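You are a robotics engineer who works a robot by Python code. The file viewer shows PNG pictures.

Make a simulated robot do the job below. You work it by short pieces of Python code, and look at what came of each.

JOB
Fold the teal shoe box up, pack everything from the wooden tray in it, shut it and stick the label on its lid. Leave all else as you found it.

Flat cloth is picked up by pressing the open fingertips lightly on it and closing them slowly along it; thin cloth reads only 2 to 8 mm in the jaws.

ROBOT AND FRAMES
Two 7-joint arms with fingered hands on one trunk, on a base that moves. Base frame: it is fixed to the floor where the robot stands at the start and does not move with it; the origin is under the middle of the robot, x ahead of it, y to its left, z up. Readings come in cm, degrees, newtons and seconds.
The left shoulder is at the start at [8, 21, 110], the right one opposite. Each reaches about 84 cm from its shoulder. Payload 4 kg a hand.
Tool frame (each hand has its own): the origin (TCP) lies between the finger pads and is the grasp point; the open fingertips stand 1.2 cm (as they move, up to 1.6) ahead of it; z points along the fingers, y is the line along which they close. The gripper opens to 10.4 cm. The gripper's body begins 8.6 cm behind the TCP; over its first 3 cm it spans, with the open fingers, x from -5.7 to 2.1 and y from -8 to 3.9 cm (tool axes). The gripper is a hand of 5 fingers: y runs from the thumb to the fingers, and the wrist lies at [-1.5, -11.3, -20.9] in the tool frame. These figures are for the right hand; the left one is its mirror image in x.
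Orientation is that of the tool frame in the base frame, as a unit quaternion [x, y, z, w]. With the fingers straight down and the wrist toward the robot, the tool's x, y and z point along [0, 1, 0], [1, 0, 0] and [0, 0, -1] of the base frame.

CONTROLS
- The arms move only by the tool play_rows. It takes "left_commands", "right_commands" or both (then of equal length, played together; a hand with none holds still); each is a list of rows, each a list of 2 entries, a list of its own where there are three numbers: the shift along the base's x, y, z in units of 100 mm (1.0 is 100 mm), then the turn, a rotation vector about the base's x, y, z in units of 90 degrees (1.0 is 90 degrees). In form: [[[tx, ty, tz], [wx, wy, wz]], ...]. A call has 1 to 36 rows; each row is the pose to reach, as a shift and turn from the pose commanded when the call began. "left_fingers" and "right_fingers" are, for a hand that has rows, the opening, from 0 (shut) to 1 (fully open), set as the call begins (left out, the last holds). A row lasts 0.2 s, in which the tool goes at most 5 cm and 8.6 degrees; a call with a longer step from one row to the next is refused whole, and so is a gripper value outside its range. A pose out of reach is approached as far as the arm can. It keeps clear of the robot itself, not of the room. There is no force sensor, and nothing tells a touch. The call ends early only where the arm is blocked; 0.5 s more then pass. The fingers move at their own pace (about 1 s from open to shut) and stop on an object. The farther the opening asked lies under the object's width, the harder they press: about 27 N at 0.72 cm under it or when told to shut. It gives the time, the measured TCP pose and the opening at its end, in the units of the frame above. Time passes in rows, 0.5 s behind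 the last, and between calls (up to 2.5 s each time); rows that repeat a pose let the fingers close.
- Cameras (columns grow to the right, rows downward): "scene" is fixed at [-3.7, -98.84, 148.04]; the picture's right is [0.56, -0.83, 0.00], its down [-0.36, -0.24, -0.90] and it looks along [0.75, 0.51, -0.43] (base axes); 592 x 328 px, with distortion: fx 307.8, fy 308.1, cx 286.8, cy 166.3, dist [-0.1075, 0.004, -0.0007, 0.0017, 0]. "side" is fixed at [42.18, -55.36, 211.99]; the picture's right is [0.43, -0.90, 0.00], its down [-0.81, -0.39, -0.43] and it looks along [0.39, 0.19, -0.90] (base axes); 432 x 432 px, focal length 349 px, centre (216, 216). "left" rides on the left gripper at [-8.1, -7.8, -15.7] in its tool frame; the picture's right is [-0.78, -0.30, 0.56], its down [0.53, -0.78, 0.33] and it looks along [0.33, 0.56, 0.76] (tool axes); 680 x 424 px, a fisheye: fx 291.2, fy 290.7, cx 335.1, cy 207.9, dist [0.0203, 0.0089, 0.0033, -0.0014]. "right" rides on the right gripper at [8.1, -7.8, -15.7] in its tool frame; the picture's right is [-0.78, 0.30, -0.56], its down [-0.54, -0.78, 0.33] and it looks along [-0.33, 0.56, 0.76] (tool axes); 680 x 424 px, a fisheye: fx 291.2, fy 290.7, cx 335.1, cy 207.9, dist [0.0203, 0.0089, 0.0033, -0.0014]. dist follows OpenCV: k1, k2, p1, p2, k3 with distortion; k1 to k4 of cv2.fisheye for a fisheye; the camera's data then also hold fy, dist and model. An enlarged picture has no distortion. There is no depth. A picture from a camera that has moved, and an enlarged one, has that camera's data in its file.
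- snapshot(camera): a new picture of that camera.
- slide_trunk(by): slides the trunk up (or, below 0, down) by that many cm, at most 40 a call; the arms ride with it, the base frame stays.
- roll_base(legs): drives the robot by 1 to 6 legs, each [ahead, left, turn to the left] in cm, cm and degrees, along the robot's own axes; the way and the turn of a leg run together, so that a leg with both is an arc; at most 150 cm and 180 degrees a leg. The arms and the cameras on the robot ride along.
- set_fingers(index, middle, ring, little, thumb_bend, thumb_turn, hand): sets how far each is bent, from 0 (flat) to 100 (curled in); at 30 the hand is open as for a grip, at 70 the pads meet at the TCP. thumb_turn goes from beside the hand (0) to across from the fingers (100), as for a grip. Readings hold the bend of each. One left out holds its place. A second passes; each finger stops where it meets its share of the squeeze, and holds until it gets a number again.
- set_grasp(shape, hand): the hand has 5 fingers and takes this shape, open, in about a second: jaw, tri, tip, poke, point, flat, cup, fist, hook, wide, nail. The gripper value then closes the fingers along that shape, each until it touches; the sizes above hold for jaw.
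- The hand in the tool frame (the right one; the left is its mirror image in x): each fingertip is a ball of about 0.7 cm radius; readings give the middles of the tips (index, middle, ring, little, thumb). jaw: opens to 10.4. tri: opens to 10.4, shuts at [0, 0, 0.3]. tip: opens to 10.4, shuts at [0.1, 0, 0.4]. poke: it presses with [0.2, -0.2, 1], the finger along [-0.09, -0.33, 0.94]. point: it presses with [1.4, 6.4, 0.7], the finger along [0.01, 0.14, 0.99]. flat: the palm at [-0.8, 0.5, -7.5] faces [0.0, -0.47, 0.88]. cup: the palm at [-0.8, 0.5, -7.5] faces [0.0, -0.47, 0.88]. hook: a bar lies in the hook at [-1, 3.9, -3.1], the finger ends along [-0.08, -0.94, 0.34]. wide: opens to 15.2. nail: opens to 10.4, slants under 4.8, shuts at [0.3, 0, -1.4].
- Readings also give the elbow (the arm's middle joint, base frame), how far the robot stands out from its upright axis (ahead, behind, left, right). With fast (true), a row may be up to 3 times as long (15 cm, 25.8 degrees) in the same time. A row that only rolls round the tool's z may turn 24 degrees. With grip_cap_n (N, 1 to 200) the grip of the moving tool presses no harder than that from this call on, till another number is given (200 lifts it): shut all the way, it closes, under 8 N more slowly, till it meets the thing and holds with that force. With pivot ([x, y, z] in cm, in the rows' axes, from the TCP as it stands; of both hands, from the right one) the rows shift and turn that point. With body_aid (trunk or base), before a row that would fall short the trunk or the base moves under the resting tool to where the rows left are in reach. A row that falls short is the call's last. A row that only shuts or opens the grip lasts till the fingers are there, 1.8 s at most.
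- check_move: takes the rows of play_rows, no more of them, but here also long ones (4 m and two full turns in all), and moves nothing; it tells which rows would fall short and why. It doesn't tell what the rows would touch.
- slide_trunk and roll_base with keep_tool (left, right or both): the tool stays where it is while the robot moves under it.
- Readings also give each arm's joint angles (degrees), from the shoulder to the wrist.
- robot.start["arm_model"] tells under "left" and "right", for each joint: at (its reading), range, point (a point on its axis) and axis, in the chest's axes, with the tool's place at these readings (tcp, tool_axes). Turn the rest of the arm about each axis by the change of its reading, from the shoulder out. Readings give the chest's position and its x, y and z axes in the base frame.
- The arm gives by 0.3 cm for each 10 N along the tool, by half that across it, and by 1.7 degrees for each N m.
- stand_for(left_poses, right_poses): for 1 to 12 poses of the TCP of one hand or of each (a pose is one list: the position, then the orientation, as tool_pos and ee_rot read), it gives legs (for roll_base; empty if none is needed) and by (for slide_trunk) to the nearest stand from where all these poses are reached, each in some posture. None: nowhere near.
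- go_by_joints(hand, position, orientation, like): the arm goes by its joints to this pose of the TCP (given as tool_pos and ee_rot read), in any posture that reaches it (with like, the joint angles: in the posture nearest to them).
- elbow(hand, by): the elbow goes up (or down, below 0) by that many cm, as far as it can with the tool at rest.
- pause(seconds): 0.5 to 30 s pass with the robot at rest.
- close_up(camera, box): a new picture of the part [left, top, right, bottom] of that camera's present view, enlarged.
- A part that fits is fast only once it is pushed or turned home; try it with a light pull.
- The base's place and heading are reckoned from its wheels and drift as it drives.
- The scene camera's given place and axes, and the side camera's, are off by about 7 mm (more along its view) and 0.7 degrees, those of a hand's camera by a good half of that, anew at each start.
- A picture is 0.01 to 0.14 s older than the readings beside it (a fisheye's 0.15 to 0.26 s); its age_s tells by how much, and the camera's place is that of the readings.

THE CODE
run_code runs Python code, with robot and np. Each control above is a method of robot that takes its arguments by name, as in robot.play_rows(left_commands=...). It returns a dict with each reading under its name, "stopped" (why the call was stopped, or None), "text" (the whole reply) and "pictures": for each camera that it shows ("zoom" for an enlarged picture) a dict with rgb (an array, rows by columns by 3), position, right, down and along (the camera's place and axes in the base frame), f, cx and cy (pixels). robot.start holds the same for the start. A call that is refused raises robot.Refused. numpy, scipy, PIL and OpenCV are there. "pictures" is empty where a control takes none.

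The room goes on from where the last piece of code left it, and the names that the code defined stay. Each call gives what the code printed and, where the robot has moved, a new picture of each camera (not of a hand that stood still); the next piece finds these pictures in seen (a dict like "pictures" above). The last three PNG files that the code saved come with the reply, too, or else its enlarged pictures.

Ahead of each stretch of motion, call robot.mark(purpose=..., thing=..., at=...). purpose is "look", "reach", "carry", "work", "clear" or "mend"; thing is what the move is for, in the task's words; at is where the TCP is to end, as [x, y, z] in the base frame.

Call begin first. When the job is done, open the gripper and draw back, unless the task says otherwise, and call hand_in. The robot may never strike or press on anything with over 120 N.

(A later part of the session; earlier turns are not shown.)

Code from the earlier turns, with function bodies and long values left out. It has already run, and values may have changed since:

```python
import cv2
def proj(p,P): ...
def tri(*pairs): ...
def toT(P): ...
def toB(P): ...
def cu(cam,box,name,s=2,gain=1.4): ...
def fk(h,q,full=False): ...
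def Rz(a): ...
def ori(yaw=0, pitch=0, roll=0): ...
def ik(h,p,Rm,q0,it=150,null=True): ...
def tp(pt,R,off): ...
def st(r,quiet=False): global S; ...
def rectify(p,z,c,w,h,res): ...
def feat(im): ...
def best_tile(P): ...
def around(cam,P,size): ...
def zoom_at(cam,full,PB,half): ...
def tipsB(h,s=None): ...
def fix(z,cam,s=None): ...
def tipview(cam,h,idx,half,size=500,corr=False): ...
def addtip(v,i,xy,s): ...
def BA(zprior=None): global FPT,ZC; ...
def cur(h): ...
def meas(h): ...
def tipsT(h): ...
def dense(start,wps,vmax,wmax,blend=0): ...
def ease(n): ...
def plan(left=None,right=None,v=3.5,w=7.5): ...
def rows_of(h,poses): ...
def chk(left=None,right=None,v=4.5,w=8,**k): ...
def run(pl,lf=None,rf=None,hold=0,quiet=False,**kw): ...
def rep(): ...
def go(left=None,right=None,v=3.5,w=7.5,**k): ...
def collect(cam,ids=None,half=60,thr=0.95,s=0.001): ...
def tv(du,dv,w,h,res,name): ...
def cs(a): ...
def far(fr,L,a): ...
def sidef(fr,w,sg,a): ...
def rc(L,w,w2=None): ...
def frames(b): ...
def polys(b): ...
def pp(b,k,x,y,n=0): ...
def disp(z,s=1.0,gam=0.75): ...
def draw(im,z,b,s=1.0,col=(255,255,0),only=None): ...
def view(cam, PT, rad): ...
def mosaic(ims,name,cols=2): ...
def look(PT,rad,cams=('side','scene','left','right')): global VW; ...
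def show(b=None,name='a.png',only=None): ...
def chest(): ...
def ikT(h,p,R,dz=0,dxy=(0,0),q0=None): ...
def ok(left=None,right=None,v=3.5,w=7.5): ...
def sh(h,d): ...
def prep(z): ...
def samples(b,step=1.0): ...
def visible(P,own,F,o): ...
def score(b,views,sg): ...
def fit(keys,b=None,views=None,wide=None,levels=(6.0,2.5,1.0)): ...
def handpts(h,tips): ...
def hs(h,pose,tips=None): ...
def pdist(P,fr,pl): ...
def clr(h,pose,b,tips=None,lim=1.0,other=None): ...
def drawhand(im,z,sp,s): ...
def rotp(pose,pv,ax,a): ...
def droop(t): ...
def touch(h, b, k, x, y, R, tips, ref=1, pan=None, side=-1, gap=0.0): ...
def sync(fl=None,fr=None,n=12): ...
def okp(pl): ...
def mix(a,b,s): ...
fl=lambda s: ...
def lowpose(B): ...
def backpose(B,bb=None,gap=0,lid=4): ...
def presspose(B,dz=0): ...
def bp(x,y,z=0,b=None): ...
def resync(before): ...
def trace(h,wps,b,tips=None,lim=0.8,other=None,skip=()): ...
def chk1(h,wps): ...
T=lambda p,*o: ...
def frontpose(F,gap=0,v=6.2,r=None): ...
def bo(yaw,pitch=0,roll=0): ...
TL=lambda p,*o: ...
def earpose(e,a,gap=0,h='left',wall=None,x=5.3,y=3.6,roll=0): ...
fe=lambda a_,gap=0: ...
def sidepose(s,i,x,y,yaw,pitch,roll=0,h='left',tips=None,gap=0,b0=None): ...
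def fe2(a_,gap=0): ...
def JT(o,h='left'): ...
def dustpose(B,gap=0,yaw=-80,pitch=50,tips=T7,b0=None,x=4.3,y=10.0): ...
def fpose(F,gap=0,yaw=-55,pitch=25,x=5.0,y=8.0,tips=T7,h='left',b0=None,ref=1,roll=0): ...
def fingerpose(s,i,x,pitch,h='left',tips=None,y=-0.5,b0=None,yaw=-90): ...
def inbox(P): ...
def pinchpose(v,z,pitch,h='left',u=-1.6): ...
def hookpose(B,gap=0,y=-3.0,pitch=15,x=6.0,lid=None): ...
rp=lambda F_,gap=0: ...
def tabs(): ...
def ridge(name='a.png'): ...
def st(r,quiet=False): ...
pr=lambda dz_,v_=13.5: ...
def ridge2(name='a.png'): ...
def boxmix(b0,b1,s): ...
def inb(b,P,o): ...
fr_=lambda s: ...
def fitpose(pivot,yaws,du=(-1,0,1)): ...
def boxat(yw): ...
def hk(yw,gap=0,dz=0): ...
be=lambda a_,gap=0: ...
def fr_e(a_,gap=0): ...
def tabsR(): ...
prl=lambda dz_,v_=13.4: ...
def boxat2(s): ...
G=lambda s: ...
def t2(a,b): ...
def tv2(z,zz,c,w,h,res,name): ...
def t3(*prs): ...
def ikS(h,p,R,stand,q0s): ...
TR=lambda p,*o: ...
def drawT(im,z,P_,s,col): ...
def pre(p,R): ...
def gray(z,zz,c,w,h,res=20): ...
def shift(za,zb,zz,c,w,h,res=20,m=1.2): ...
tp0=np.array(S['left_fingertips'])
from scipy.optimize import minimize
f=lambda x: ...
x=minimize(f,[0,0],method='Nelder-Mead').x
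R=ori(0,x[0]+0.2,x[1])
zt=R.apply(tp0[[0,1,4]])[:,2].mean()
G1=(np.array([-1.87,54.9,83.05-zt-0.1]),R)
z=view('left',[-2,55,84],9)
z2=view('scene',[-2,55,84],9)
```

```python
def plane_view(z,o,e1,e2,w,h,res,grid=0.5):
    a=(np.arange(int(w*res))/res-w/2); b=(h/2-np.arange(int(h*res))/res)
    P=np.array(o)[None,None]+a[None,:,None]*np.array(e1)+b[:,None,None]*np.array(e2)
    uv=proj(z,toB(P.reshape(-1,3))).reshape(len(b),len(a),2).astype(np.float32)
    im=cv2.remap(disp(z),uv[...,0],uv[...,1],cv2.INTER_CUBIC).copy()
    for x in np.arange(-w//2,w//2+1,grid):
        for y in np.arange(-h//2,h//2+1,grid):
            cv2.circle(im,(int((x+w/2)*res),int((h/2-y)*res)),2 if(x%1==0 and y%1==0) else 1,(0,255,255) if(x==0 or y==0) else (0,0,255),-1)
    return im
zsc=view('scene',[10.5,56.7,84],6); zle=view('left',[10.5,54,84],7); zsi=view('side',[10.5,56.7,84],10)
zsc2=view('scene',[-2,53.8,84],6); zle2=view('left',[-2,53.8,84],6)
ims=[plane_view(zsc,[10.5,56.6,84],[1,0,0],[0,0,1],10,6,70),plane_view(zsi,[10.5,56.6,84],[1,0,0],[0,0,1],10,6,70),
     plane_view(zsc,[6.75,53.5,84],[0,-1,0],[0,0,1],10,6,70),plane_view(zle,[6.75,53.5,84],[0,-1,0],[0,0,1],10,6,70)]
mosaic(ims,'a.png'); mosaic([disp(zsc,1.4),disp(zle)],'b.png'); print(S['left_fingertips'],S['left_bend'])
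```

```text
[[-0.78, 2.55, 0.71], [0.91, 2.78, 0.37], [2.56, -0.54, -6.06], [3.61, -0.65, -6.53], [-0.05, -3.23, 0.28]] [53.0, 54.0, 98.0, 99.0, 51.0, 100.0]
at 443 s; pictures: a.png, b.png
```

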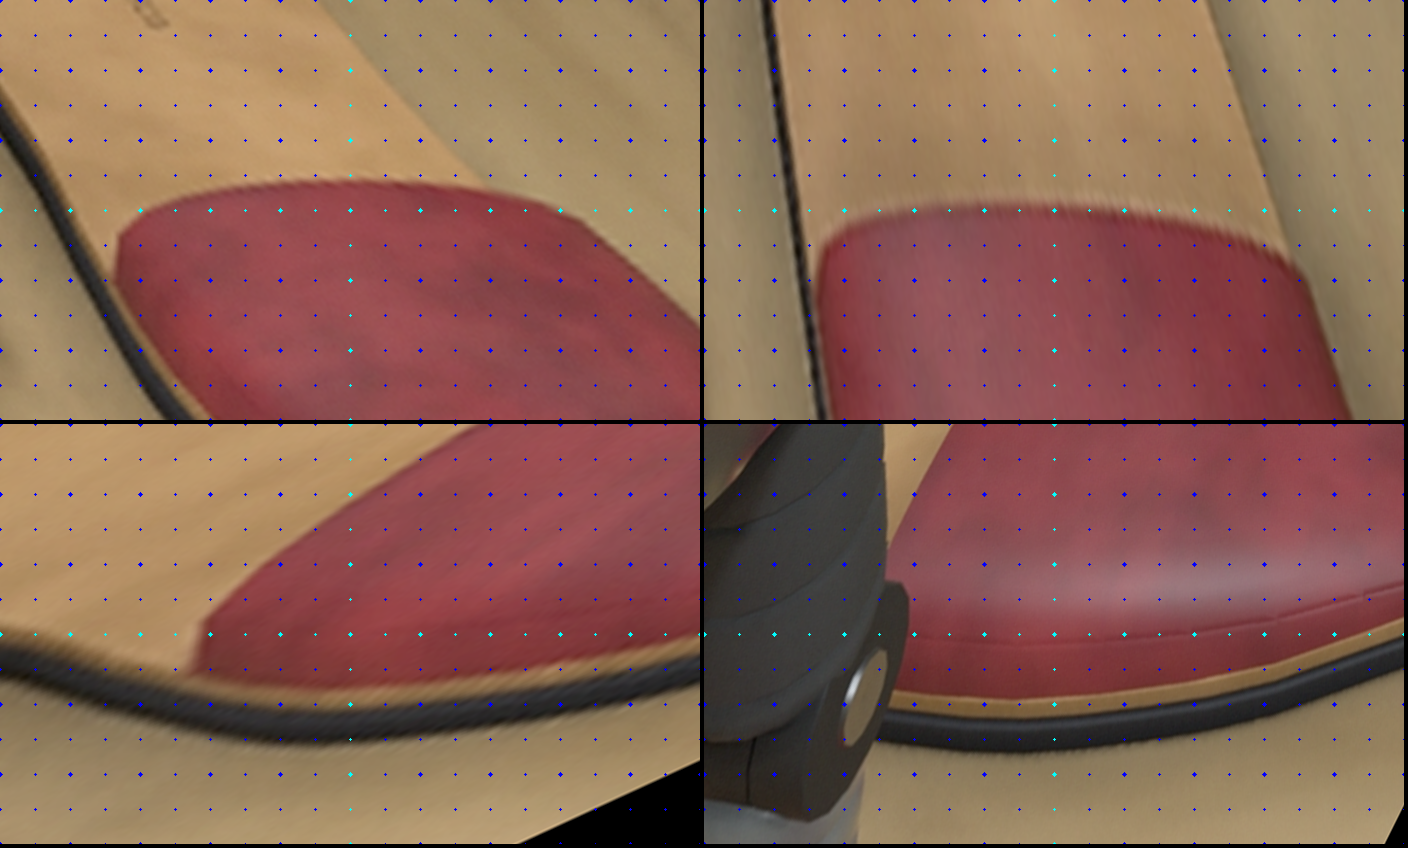

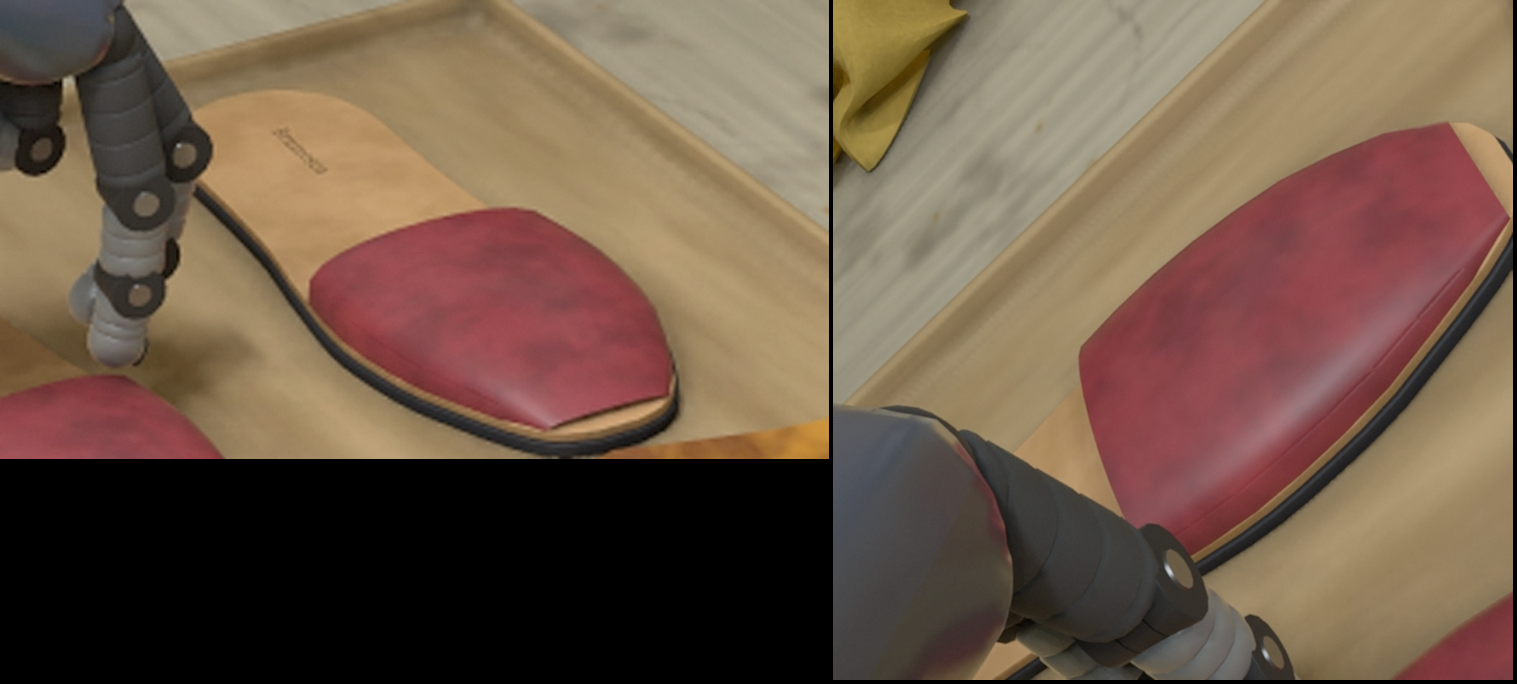

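```python
zl=view('left',[-2,53,83],14); zs=view('side',[-2,53,83],16)
mosaic([tv2(zl,83.0,(-2,54),26,14,32,None),tv2(zs,83.0,(-2,54),26,14,32,None)],'a.png')
```

```text
at 443 s; pictures: a.png
```

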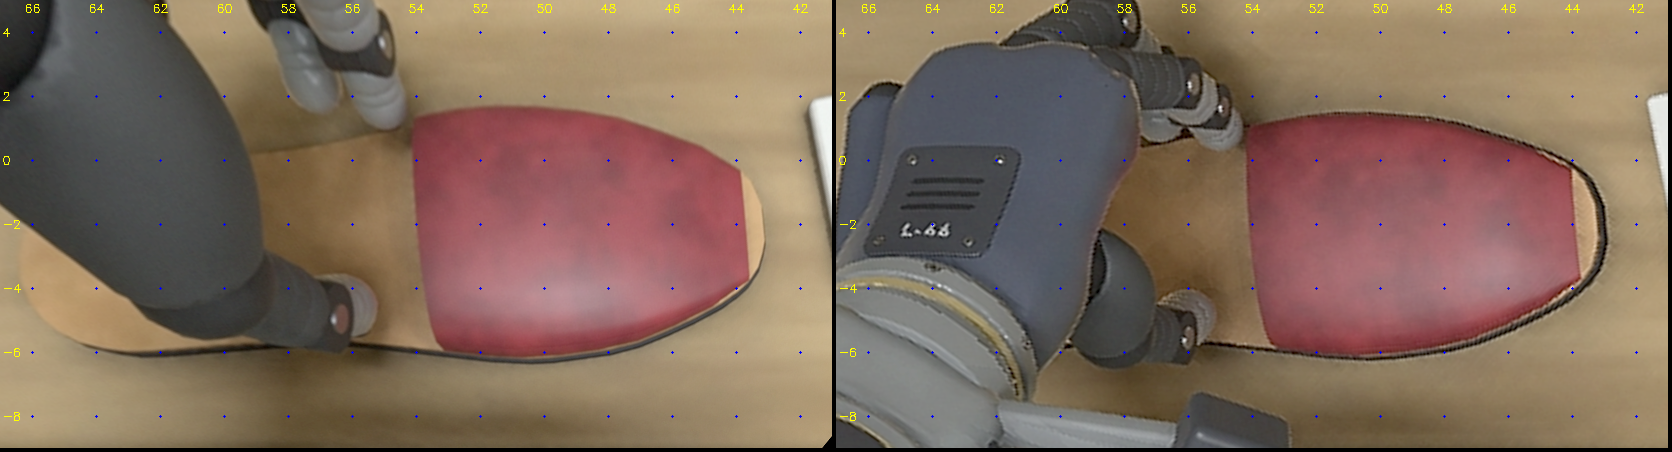

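```python
TRI=np.array([[-0.82,4.4,0.56],[0.9,4.4,0.38],[0.03,-4.4,0.26]])
f=lambda x:np.var(ori(0,x[0],x[1]).apply(TRI)[:,2]); x=minimize(f,[0,0],method='Nelder-Mead').x; print(x)
XT=x.copy(); R=ori(3.4,x[0],x[1]*0.8); zt=R.apply(TRI)[:,2]; print(zt)
G1=(np.array([-2.33,51.7,83.40-zt.min()-0.1]),R); print(G1[0])
robot.mark(purpose='mend',thing='near slipper in the wooden tray',at=[float(x) for x in toB(G1[0])])
pl=plan(left=[(G1[0]+[0,0.3,1.8],R),G1],v=1.5); pl['left']=[cur('left')]*2+pl['left']
run(pl,lf=0.84,grip_cap_n=24)
print(S['left_grasp'] if 'left_grasp' in S else [k for k in S if k.startswith('left')]); print(tipsT('left')); print(S['left_fingertips'])
```

```text
[ 1.37 -5.97]
[-0.38 -0.35 -0.37]
[-2.33 51.7  83.68]
t 445.5
  left [-2.33 51.71 83.79] err [-0.    0.01  0.11] [-0.  -0.5 -0.2] open 8.64 bend [36 36 95 96 37 98] q [ 17  30  41  97  11 -95 -42] elb [-28.  33.  88.]
  right [-18.93 -25.82  97.1 ] err [0.14 0.24 0.14] [-0.1  0.1 -0. ] open 4.18 bend [ 54  54  54  54  53 100] q [  81   41  -39  116   75 -103  -28] elb [-49. -28.  91.]
['left_tool_pos', 'left_ee_rot', 'left_opening', 'left_shape', 'left_bend', 'left_fingertips', 'left_joint angles', 'left_elbow', "left joints allow a turn about the tool's z of"]
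[[ 2.76 51.06 83.59]
 [ 2.77 52.82 83.51]
 [-3.38 54.52 89.07]
 [-3.59 55.81 89.68]
 [-7.58 51.38 83.35]]
[[-0.91, 5.04, 0.45], [0.85, 5.15, 0.38], [2.41, -0.71, -5.53], [3.65, -0.82, -6.25], [0.0, -5.27, 0.27]]
at 446 s; pictures: scene, left, side
```

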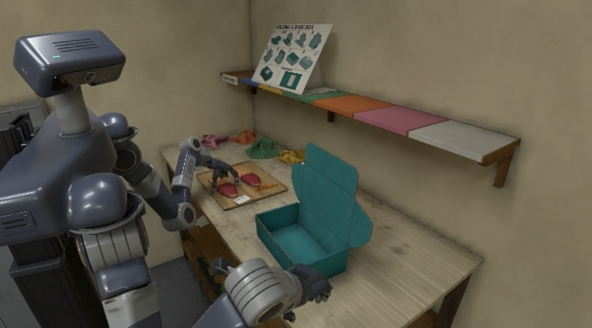

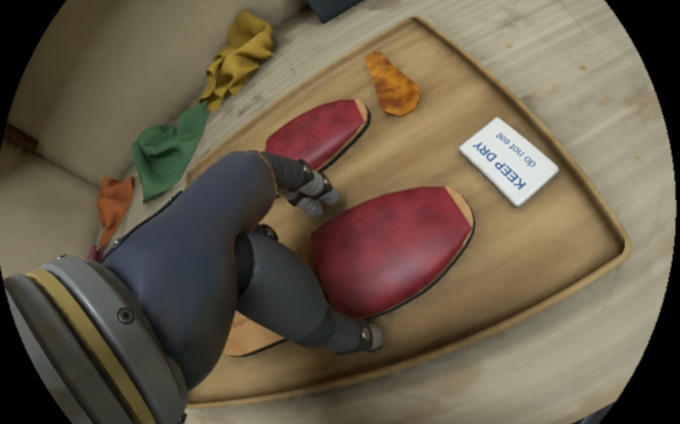

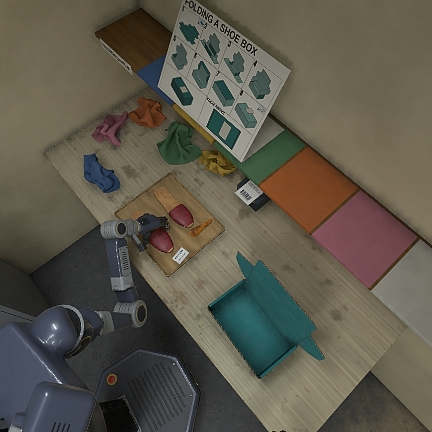

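```python
Q=rotp(cur('left'),tipsT('left')[4],[0,1,0],0.7)
run({'left':[Q]},lf=0.0,hold=6)
print(tipsT('left')); print(S['left_fingertips'])
z=view('left',[-2,52,83],7); z2=view('scene',[-2,52,83],7); mosaic([disp(z),disp(z2,1.6)],'a.png')
```

```text
t 447.4
  left [-2.27 51.67 83.99] err [ 0.05 -0.03  0.37] [ 0.  -0.2 -0.1] open 6.7 bend [ 45  45 100 100  44  99] q [ 17  30  41  97  10 -96 -42] elb [-28.  33.  88.]
  right [-18.96 -25.86  97.08] err [0.11 0.2  0.12] [-0.  -0.1 -0. ] open 4.18 bend [ 54  54  54  54  53 100] q [  81   41  -39  116   75 -103  -28] elb [-49. -28.  91.]
[[ 1.75 50.94 83.71]
 [ 1.7  52.82 83.58]
 [-3.05 54.57 89.91]
 [-3.28 55.76 90.52]
 [-6.48 51.4  83.66]]
[[-0.94, 3.97, 0.42], [0.95, 4.03, 0.4], [2.45, -0.51, -6.15], [3.59, -0.66, -6.86], [0.0, -4.22, 0.27]]
at 447 s; pictures: scene, left, side, a.png
```

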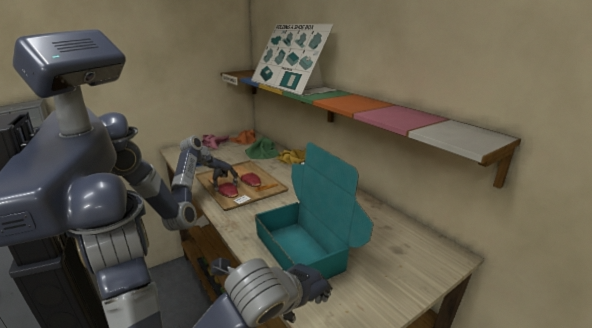

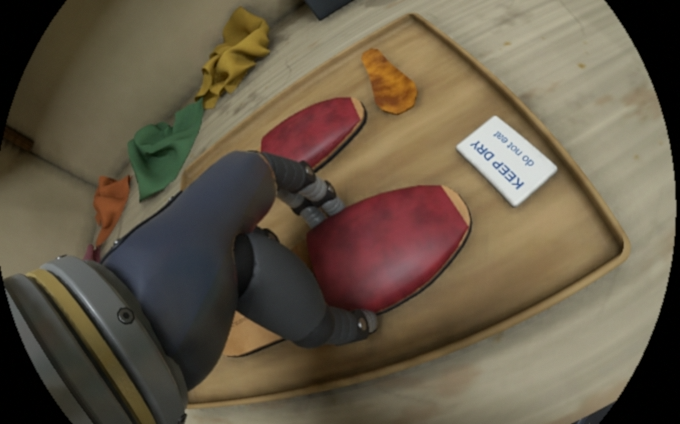

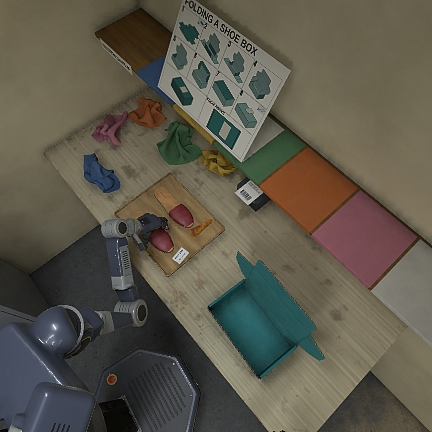

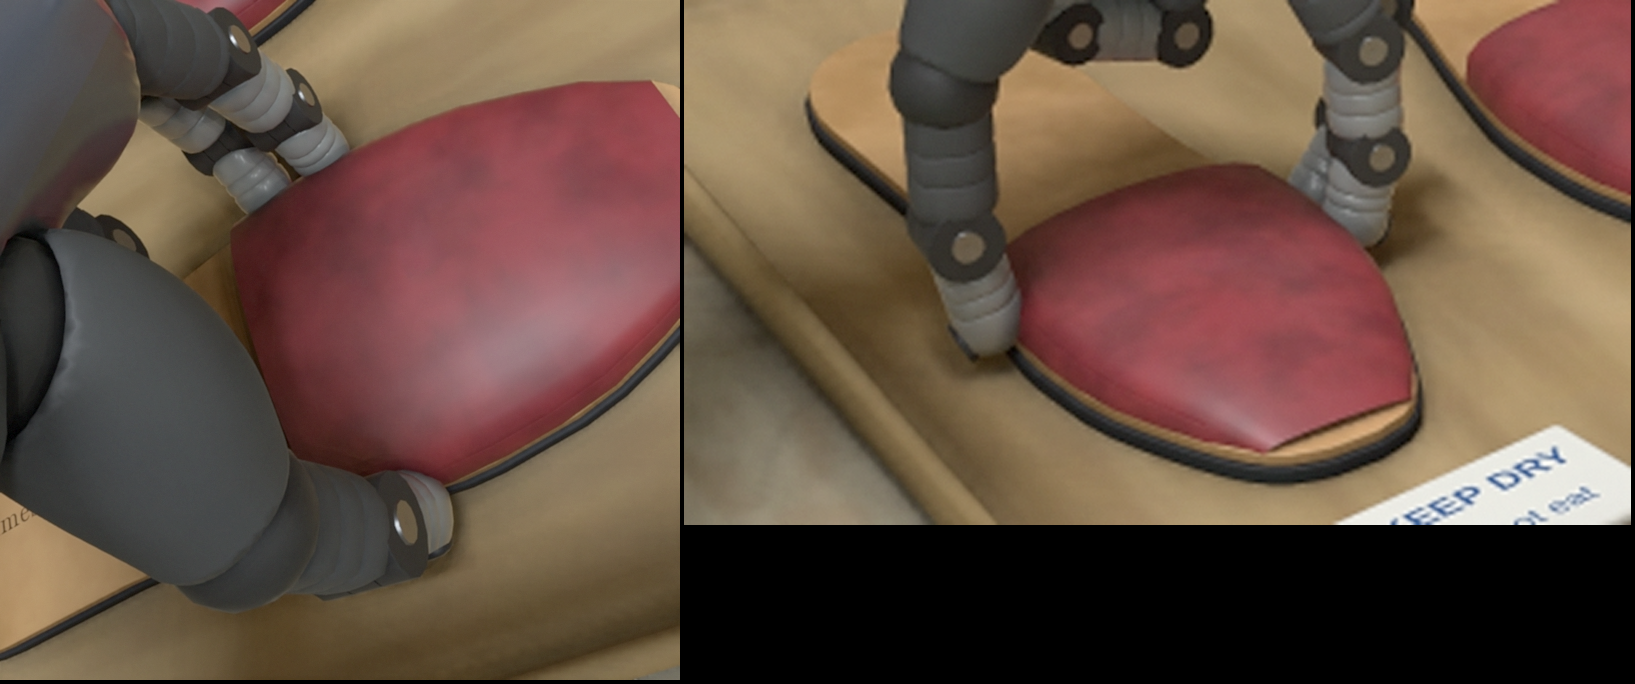

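```python
robot.mark(purpose='carry',thing='near slipper into the shoe box',at=[float(x) for x in toB(bp(2.8,-2.7,3.5))])
go(left=[sh('left',[0,0,1.6])],v=0.5)
print(tipsT('left')); print(S['left_fingertips'])
z=view('left',[-2,53,84],9); z2=view('scene',[-2,53,84],9); mosaic([disp(z),disp(z2,1.6)],'a.png')
```

```text
t 448.8
  left [-2.31 51.64 85.23] err [ 0.02 -0.06  0.01] [-0.1 -0.2 -0.1] open 6.61 bend [45 45 97 98 44 99] q [ 18  32  40  98  10 -98 -41] elb [-27.  33.  89.]
  right [-18.93 -25.82  97.1 ] err [0.14 0.24 0.14] [-0.1  0.1 -0. ] open 4.18 bend [ 54  54  54  54  53 100] q [  81   41  -39  116   75 -103  -28] elb [-49. -28.  91.]
[[ 1.72 50.91 84.95]
 [ 1.67 52.8  84.81]
 [-3.16 54.59 90.86]
 [-3.32 55.73 91.43]
 [-6.38 51.44 84.89]]
[[-0.94, 3.97, 0.42], [0.95, 4.03, 0.4], [2.5, -0.59, -5.87], [3.6, -0.67, -6.54], [0.06, -4.08, 0.27]]
at 449 s; pictures: scene, left, side, a.png
```

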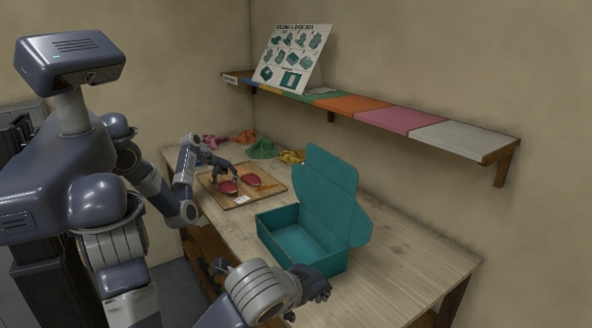

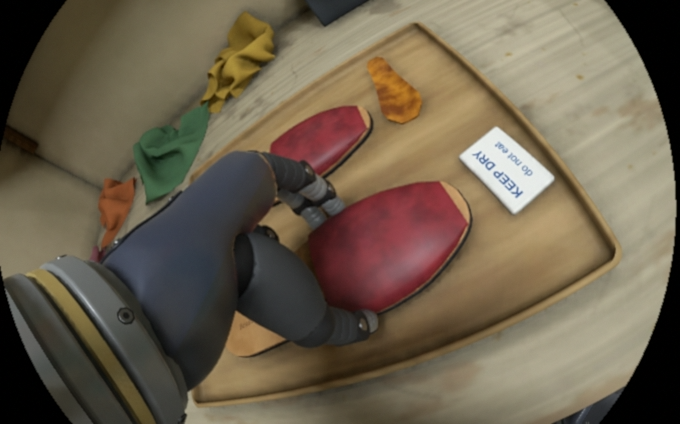

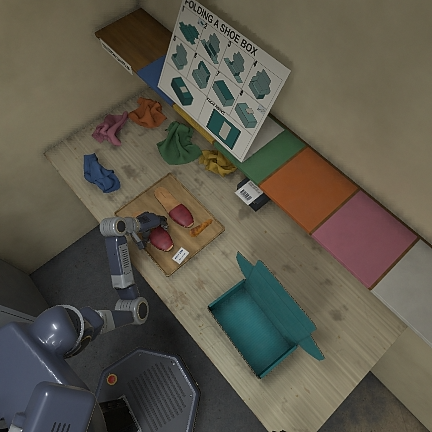

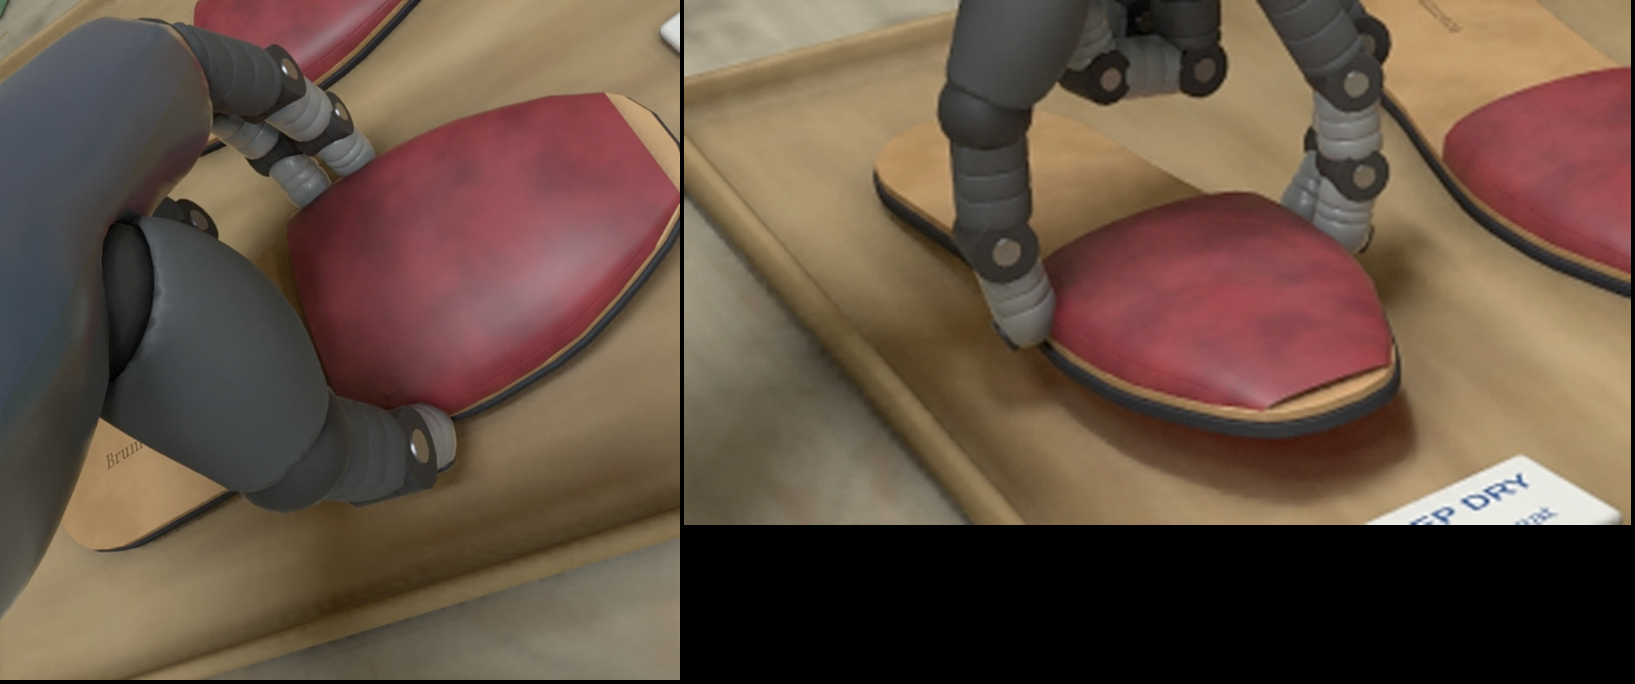

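```python
go(left=[sh('left',[0,-0.5,4])],v=1.2)
print(tipsT('left')); print(S['left_fingertips'])
zl=view('left',[-2,55,88],14); zc=view('scene',[-2,55,88],12); zs=view('side',[-2,55,88],15); mosaic([disp(zl),disp(zs,1.5),disp(zc,2)],'a.png')
```

```text
t 450.2
  left [-2.23 51.08 89.31] err [ 0.1  -0.12  0.09] [-0.  -0.3 -0.1] open 6.4 bend [45 46 97 98 45 99] q [  18   37   38  100    7 -105  -39] elb [-25.  33.  90.]
  right [-18.93 -25.82  97.1 ] err [0.14 0.24 0.14] [-0.1  0.1 -0. ] open 4.18 bend [ 54  54  54  54  53 100] q [  81   41  -39  116   75 -103  -28] elb [-49. -28.  91.]
[[ 1.8  50.35 89.04]
 [ 1.6  52.14 88.88]
 [-3.09 54.02 94.94]
 [-3.25 55.16 95.52]
 [-6.22 50.85 89.  ]]
[[-0.94, 3.97, 0.42], [0.87, 3.87, 0.42], [2.5, -0.59, -5.87], [3.6, -0.67, -6.54], [0.03, -4.01, 0.24]]
at 450 s; pictures: scene, left, side, a.png
```

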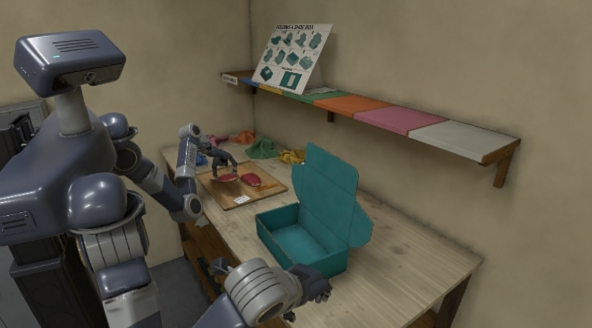

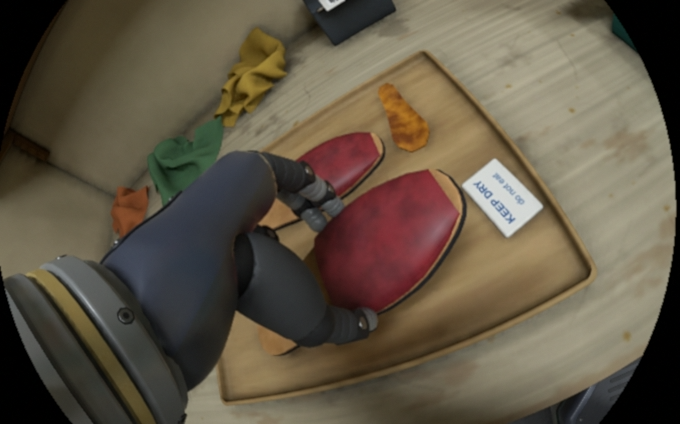

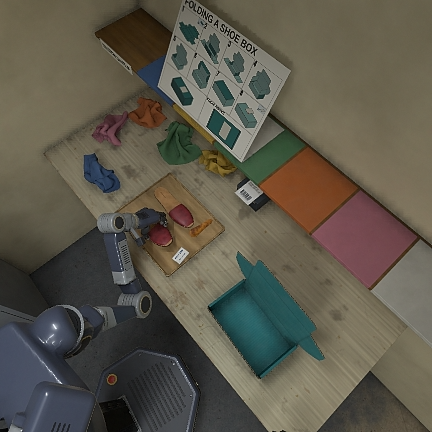

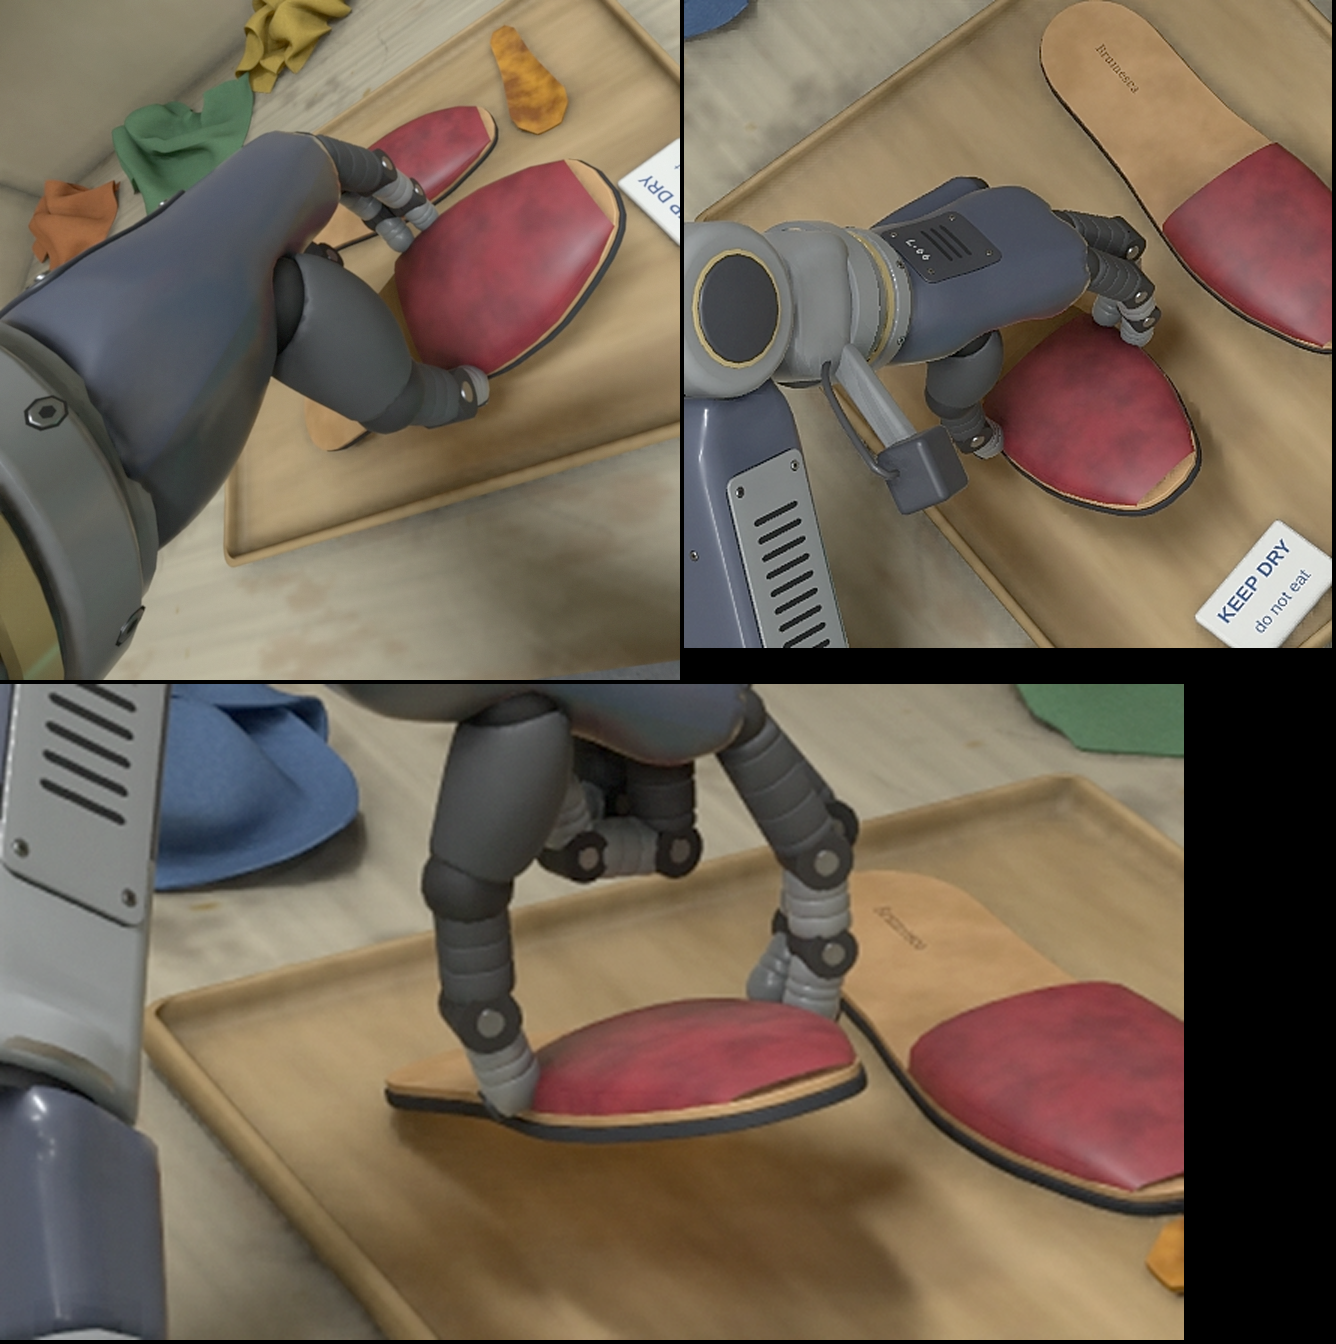

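```python
print('toe corner far',t3((zl,(567,160),1),(zs,(1194-684,452),1.5),(zc,(856,1062-684),2)))
print('toe corner near',t3((zl,(613,226),1),(zs,(1140-684,505),1.5),(zc,(733,1102-684),2)))
z1=view('side',[-2,37,83],10); z2=view('left',[-2,37,83],10); z3=view('scene',[-8,36,83],6)
mosaic([tv2(z1,83.5,(-2,38),16,20,36,None),tv2(z2,83.5,(-2,38),16,20,36,None)],'a.png')
print(np.degrees((cur('left')[1]*ori(0,0).inv()).as_rotvec()))
```

```text
toe corner far (array([-0.13, 43.57, 90.83]), [0.21, 0.12, 0.13])
toe corner near (array([-3.41, 43.31, 90.81]), [0.16, 0.1, 0.07])
[-4.71 -0.82  3.48]
at 450 s; pictures: a.png
```

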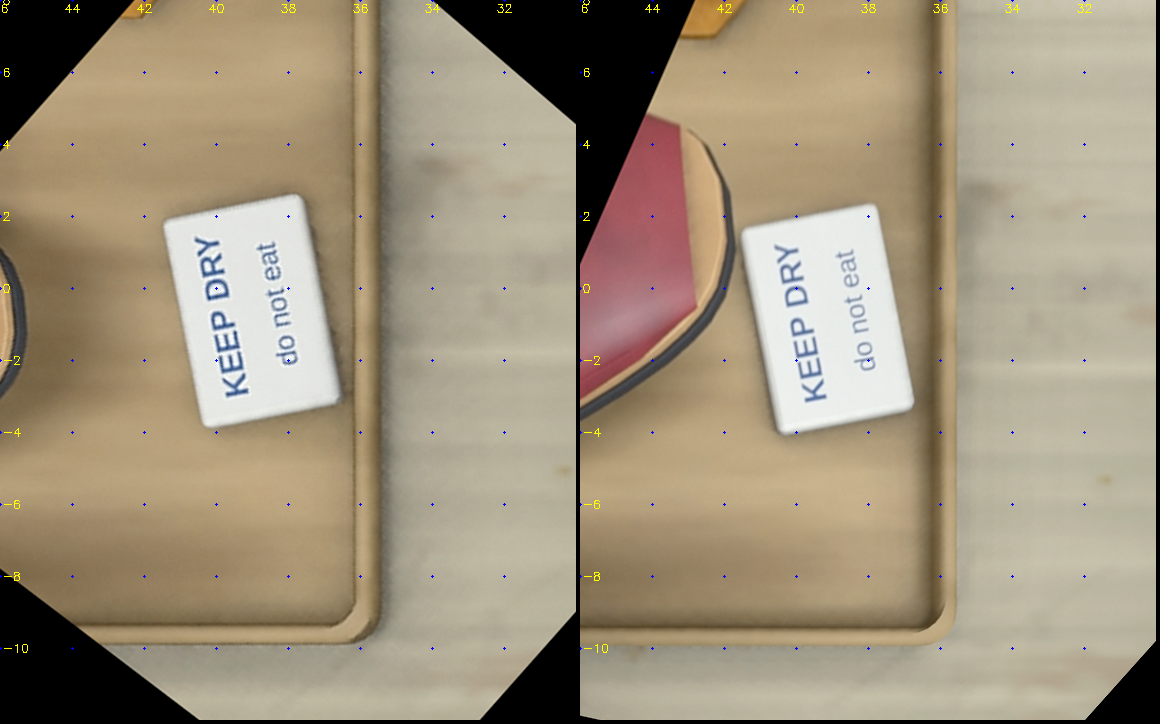

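```python
H0=np.array([-3.1,64.5,82.55]); c0=cur('left')
def fl(s):
    a=16.3*(0.75*s+0.25*s**6); q=rotp(c0,H0,[1,0,0],a); t=min(1,s*1.15); return (q[0]+np.array([0.3,-9.6,0])*t,q[1])
pl=sync(fl=fl,n=12); print(okp(pl),pl['left'][-1][0])
robot.mark(purpose='mend',thing='near slipper: rest its toe on the tray rim for a deeper grip',at=[float(x) for x in toB(pl['left'][-1][0])])
run(pl); print(tipsT('left'))
if S['left_opening']>5:
    st(robot.set_grasp(shape='jaw',hand='left')); print(tipsT('left'))
zl=view('left',[-2,43,83],14); zs=view('side',[-2,43,83],16); zc=view('scene',[-2,43,83],11)
mosaic([tv2(zl,83.6,(-2,43),26,14,32,None),tv2(zs,83.6,(-2,43),26,14,32,None),disp(zc,2)],'a.png')
```

```text
True [-2.03 40.26 85.22]
t 452.9
  left [-2.18 40.02 85.25] err [-0.16 -0.24  0.03] [-0.3  0.1  0. ] open 6.37 bend [ 45  47  97  98  45 100] q [ -5  16  27 114  -8 -88 -19] elb [-35.  30.  86.]
  right [-18.93 -25.85  97.08] err [0.14 0.21 0.12] [-0.1  0.1 -0. ] open 4.18 bend [ 54  54  54  54  53 100] q [  81   41  -39  116   75 -103  -28] elb [-49. -28.  91.]
[[ 1.79 39.43 84.76]
 [ 1.63 41.18 85.11]
 [-3.02 41.28 91.48]
 [-3.17 42.22 92.35]
 [-6.12 40.02 84.84]]
t 453.8 stopped: None
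  left T [-2.18 40.01 85.29] open 9.74 jaw q [ -5  16  27 114  -8 -88 -19] elb [-35.  30.  86.]
  right T [-18.94 -25.86  97.07] open 4.18 jaw q [  81   41  -39  116   75 -103  -28] elb [-49. -28.  91.]
[[ 3.79 39.85 85.02]
 [ 3.61 41.45 85.34]
 [ 3.06 43.14 85.89]
 [ 2.37 44.14 87.72]
 [-7.86 39.69 84.94]]
at 454 s; pictures: scene, left, side, a.png
```

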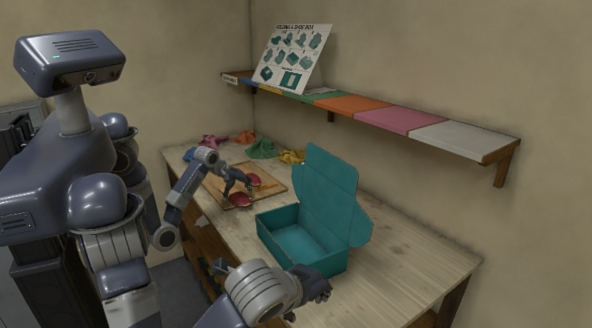

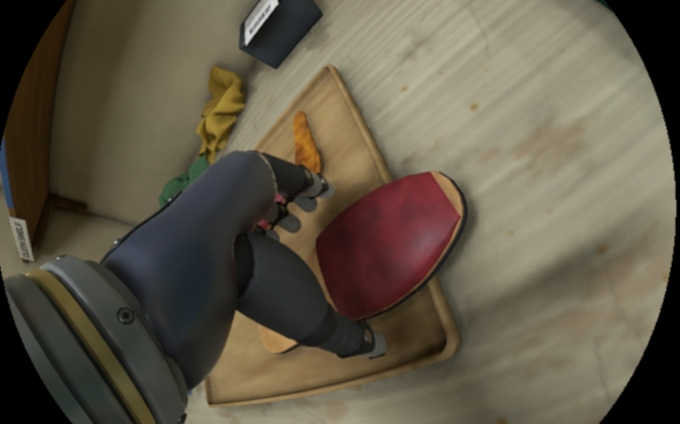

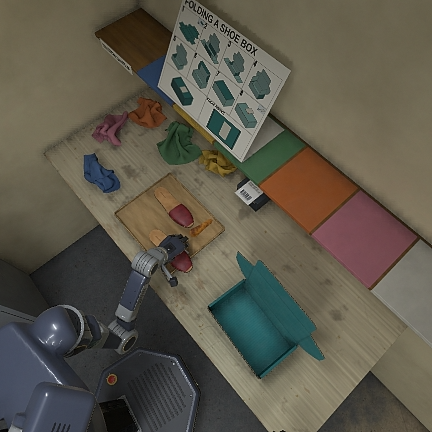

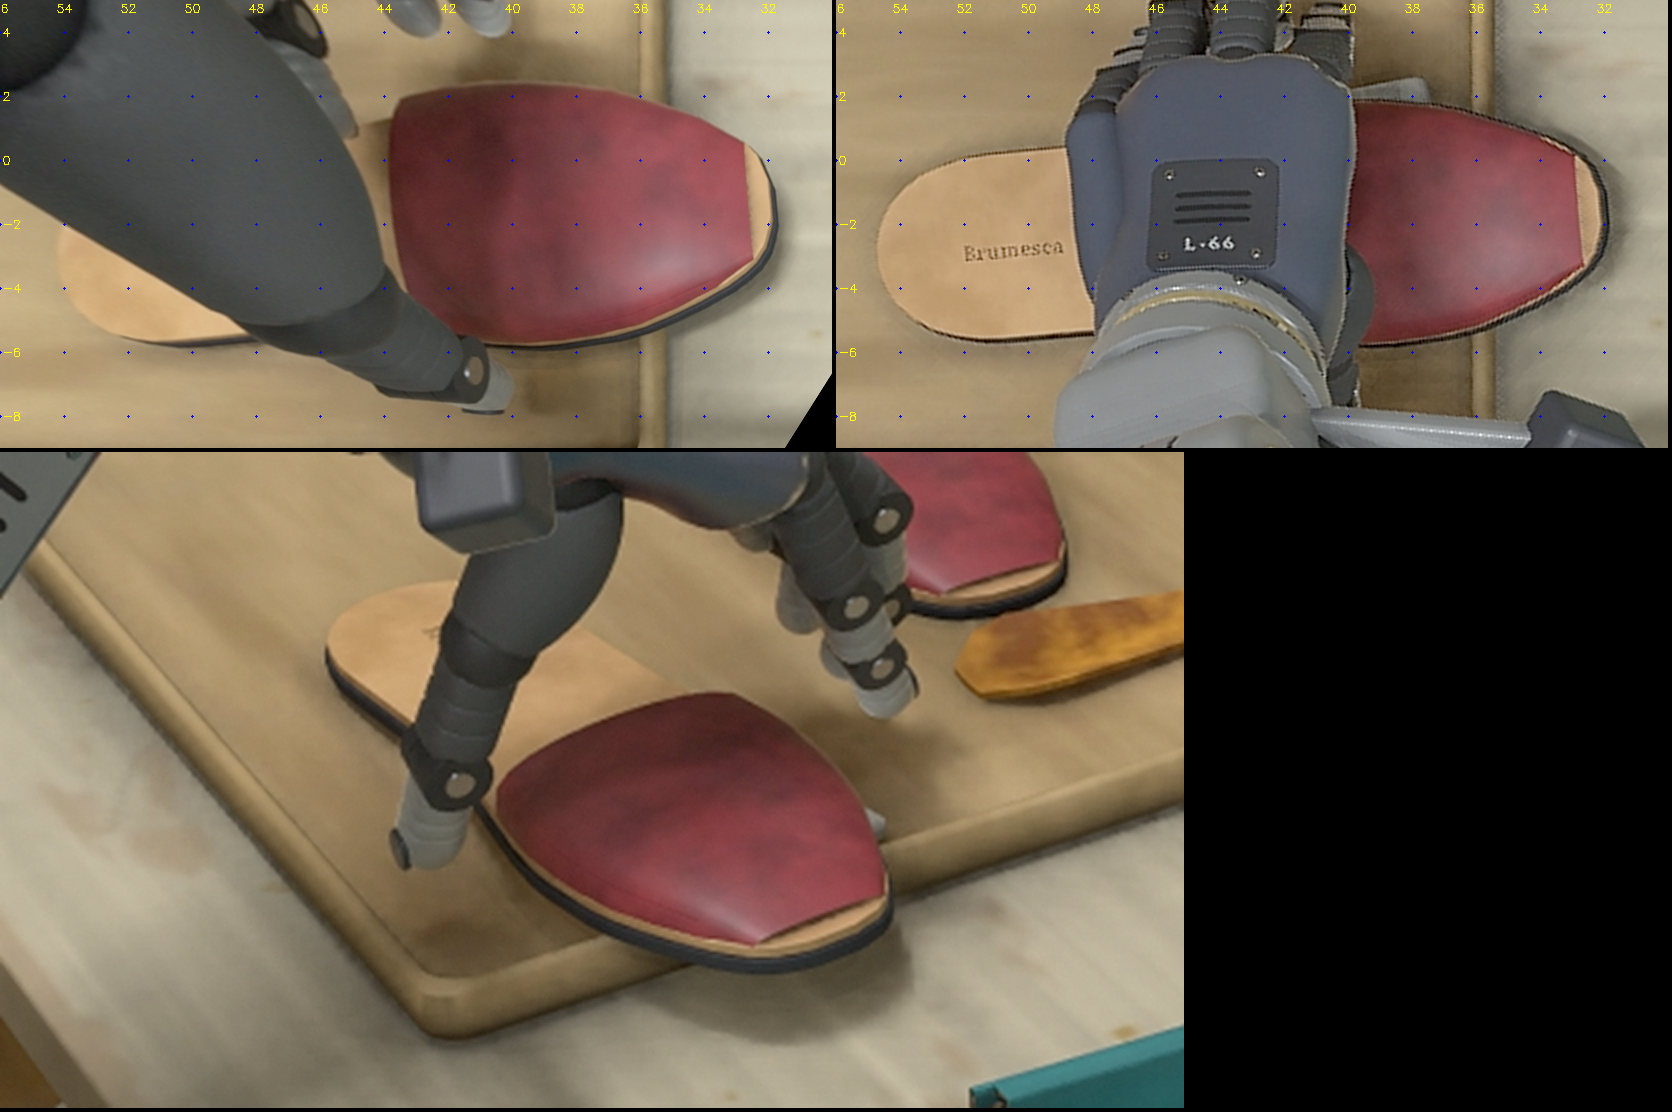

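```python
JW=np.array([[-0.57,3.78,0.40],[1.14,3.7,0.44],[2.75,3.6,0.03],[0.03,-3.9,0.3]])
R=ori(3.7,2.2,-6.5); zt=R.apply(JW)[:,2]; print(zt)
G1=(np.array([-2.12,43.1,83.36-zt.min()-0.1]),R); print(G1[0])
robot.mark(purpose='mend',thing='near slipper: grip the raised sole',at=[float(x) for x in toB(G1[0])])
go(left=[(G1[0]+[0,-0.3,1.0],mix(cur('left'),G1,0.9)[1]),G1],v=1.5,lf=0.86,quiet=True)
print(tipsT('left'))
run({'left':[G1]},lf=0.0,hold=6); print(tipsT('left'))
e=meas('left')[0][2]-cur('left')[0][2]
if 5.7<S['left_opening']<7.2 and e<0.27:
    robot.mark(purpose='carry',thing='near slipper into the shoe box',at=[float(x) for x in toB(bp(2.8,0,3.5))])
    go(left=[sh('left',[0,0,4])],v=1.0); print(tipsT('left'))
P=meas('left')[0]
zl=view('left',P,14); zs=view('side',P,15); zc=view('scene',P,12); mosaic([disp(zl),disp(zs,1.5),disp(zc,2)],'a.png')
```

```text
[-0.19 -0.42 -0.2  -0.45]
[-2.12 43.1  83.71]
[[ 3.16 42.79 83.84]
 [ 2.97 44.39 83.66]
 [ 2.95 46.14 83.76]
 [ 2.71 47.78 85.28]
 [-7.42 42.58 83.44]]
t 457.2
  left [-2.16 43.02 83.98] err [-0.04 -0.08  0.27] [-0.  -0.4  0.1] open 5.83 bend [ 46  47  49  51  50 100] q [  4  20  39 108  12 -92 -26] elb [-33.  30.  86.]
  right [-18.96 -25.84  97.09] err [0.11 0.22 0.13] [-0.  -0.1 -0. ] open 4.18 bend [ 54  54  54  54  53 100] q [  81   41  -39  116   75 -103  -28] elb [-49. -28.  91.]
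[[ 1.78 42.67 83.87]
 [ 1.55 44.32 83.67]
 [ 1.31 46.04 83.85]
 [ 0.93 47.56 84.89]
 [-6.12 42.67 83.56]]
at 457 s; pictures: scene, left, side, a.png
```

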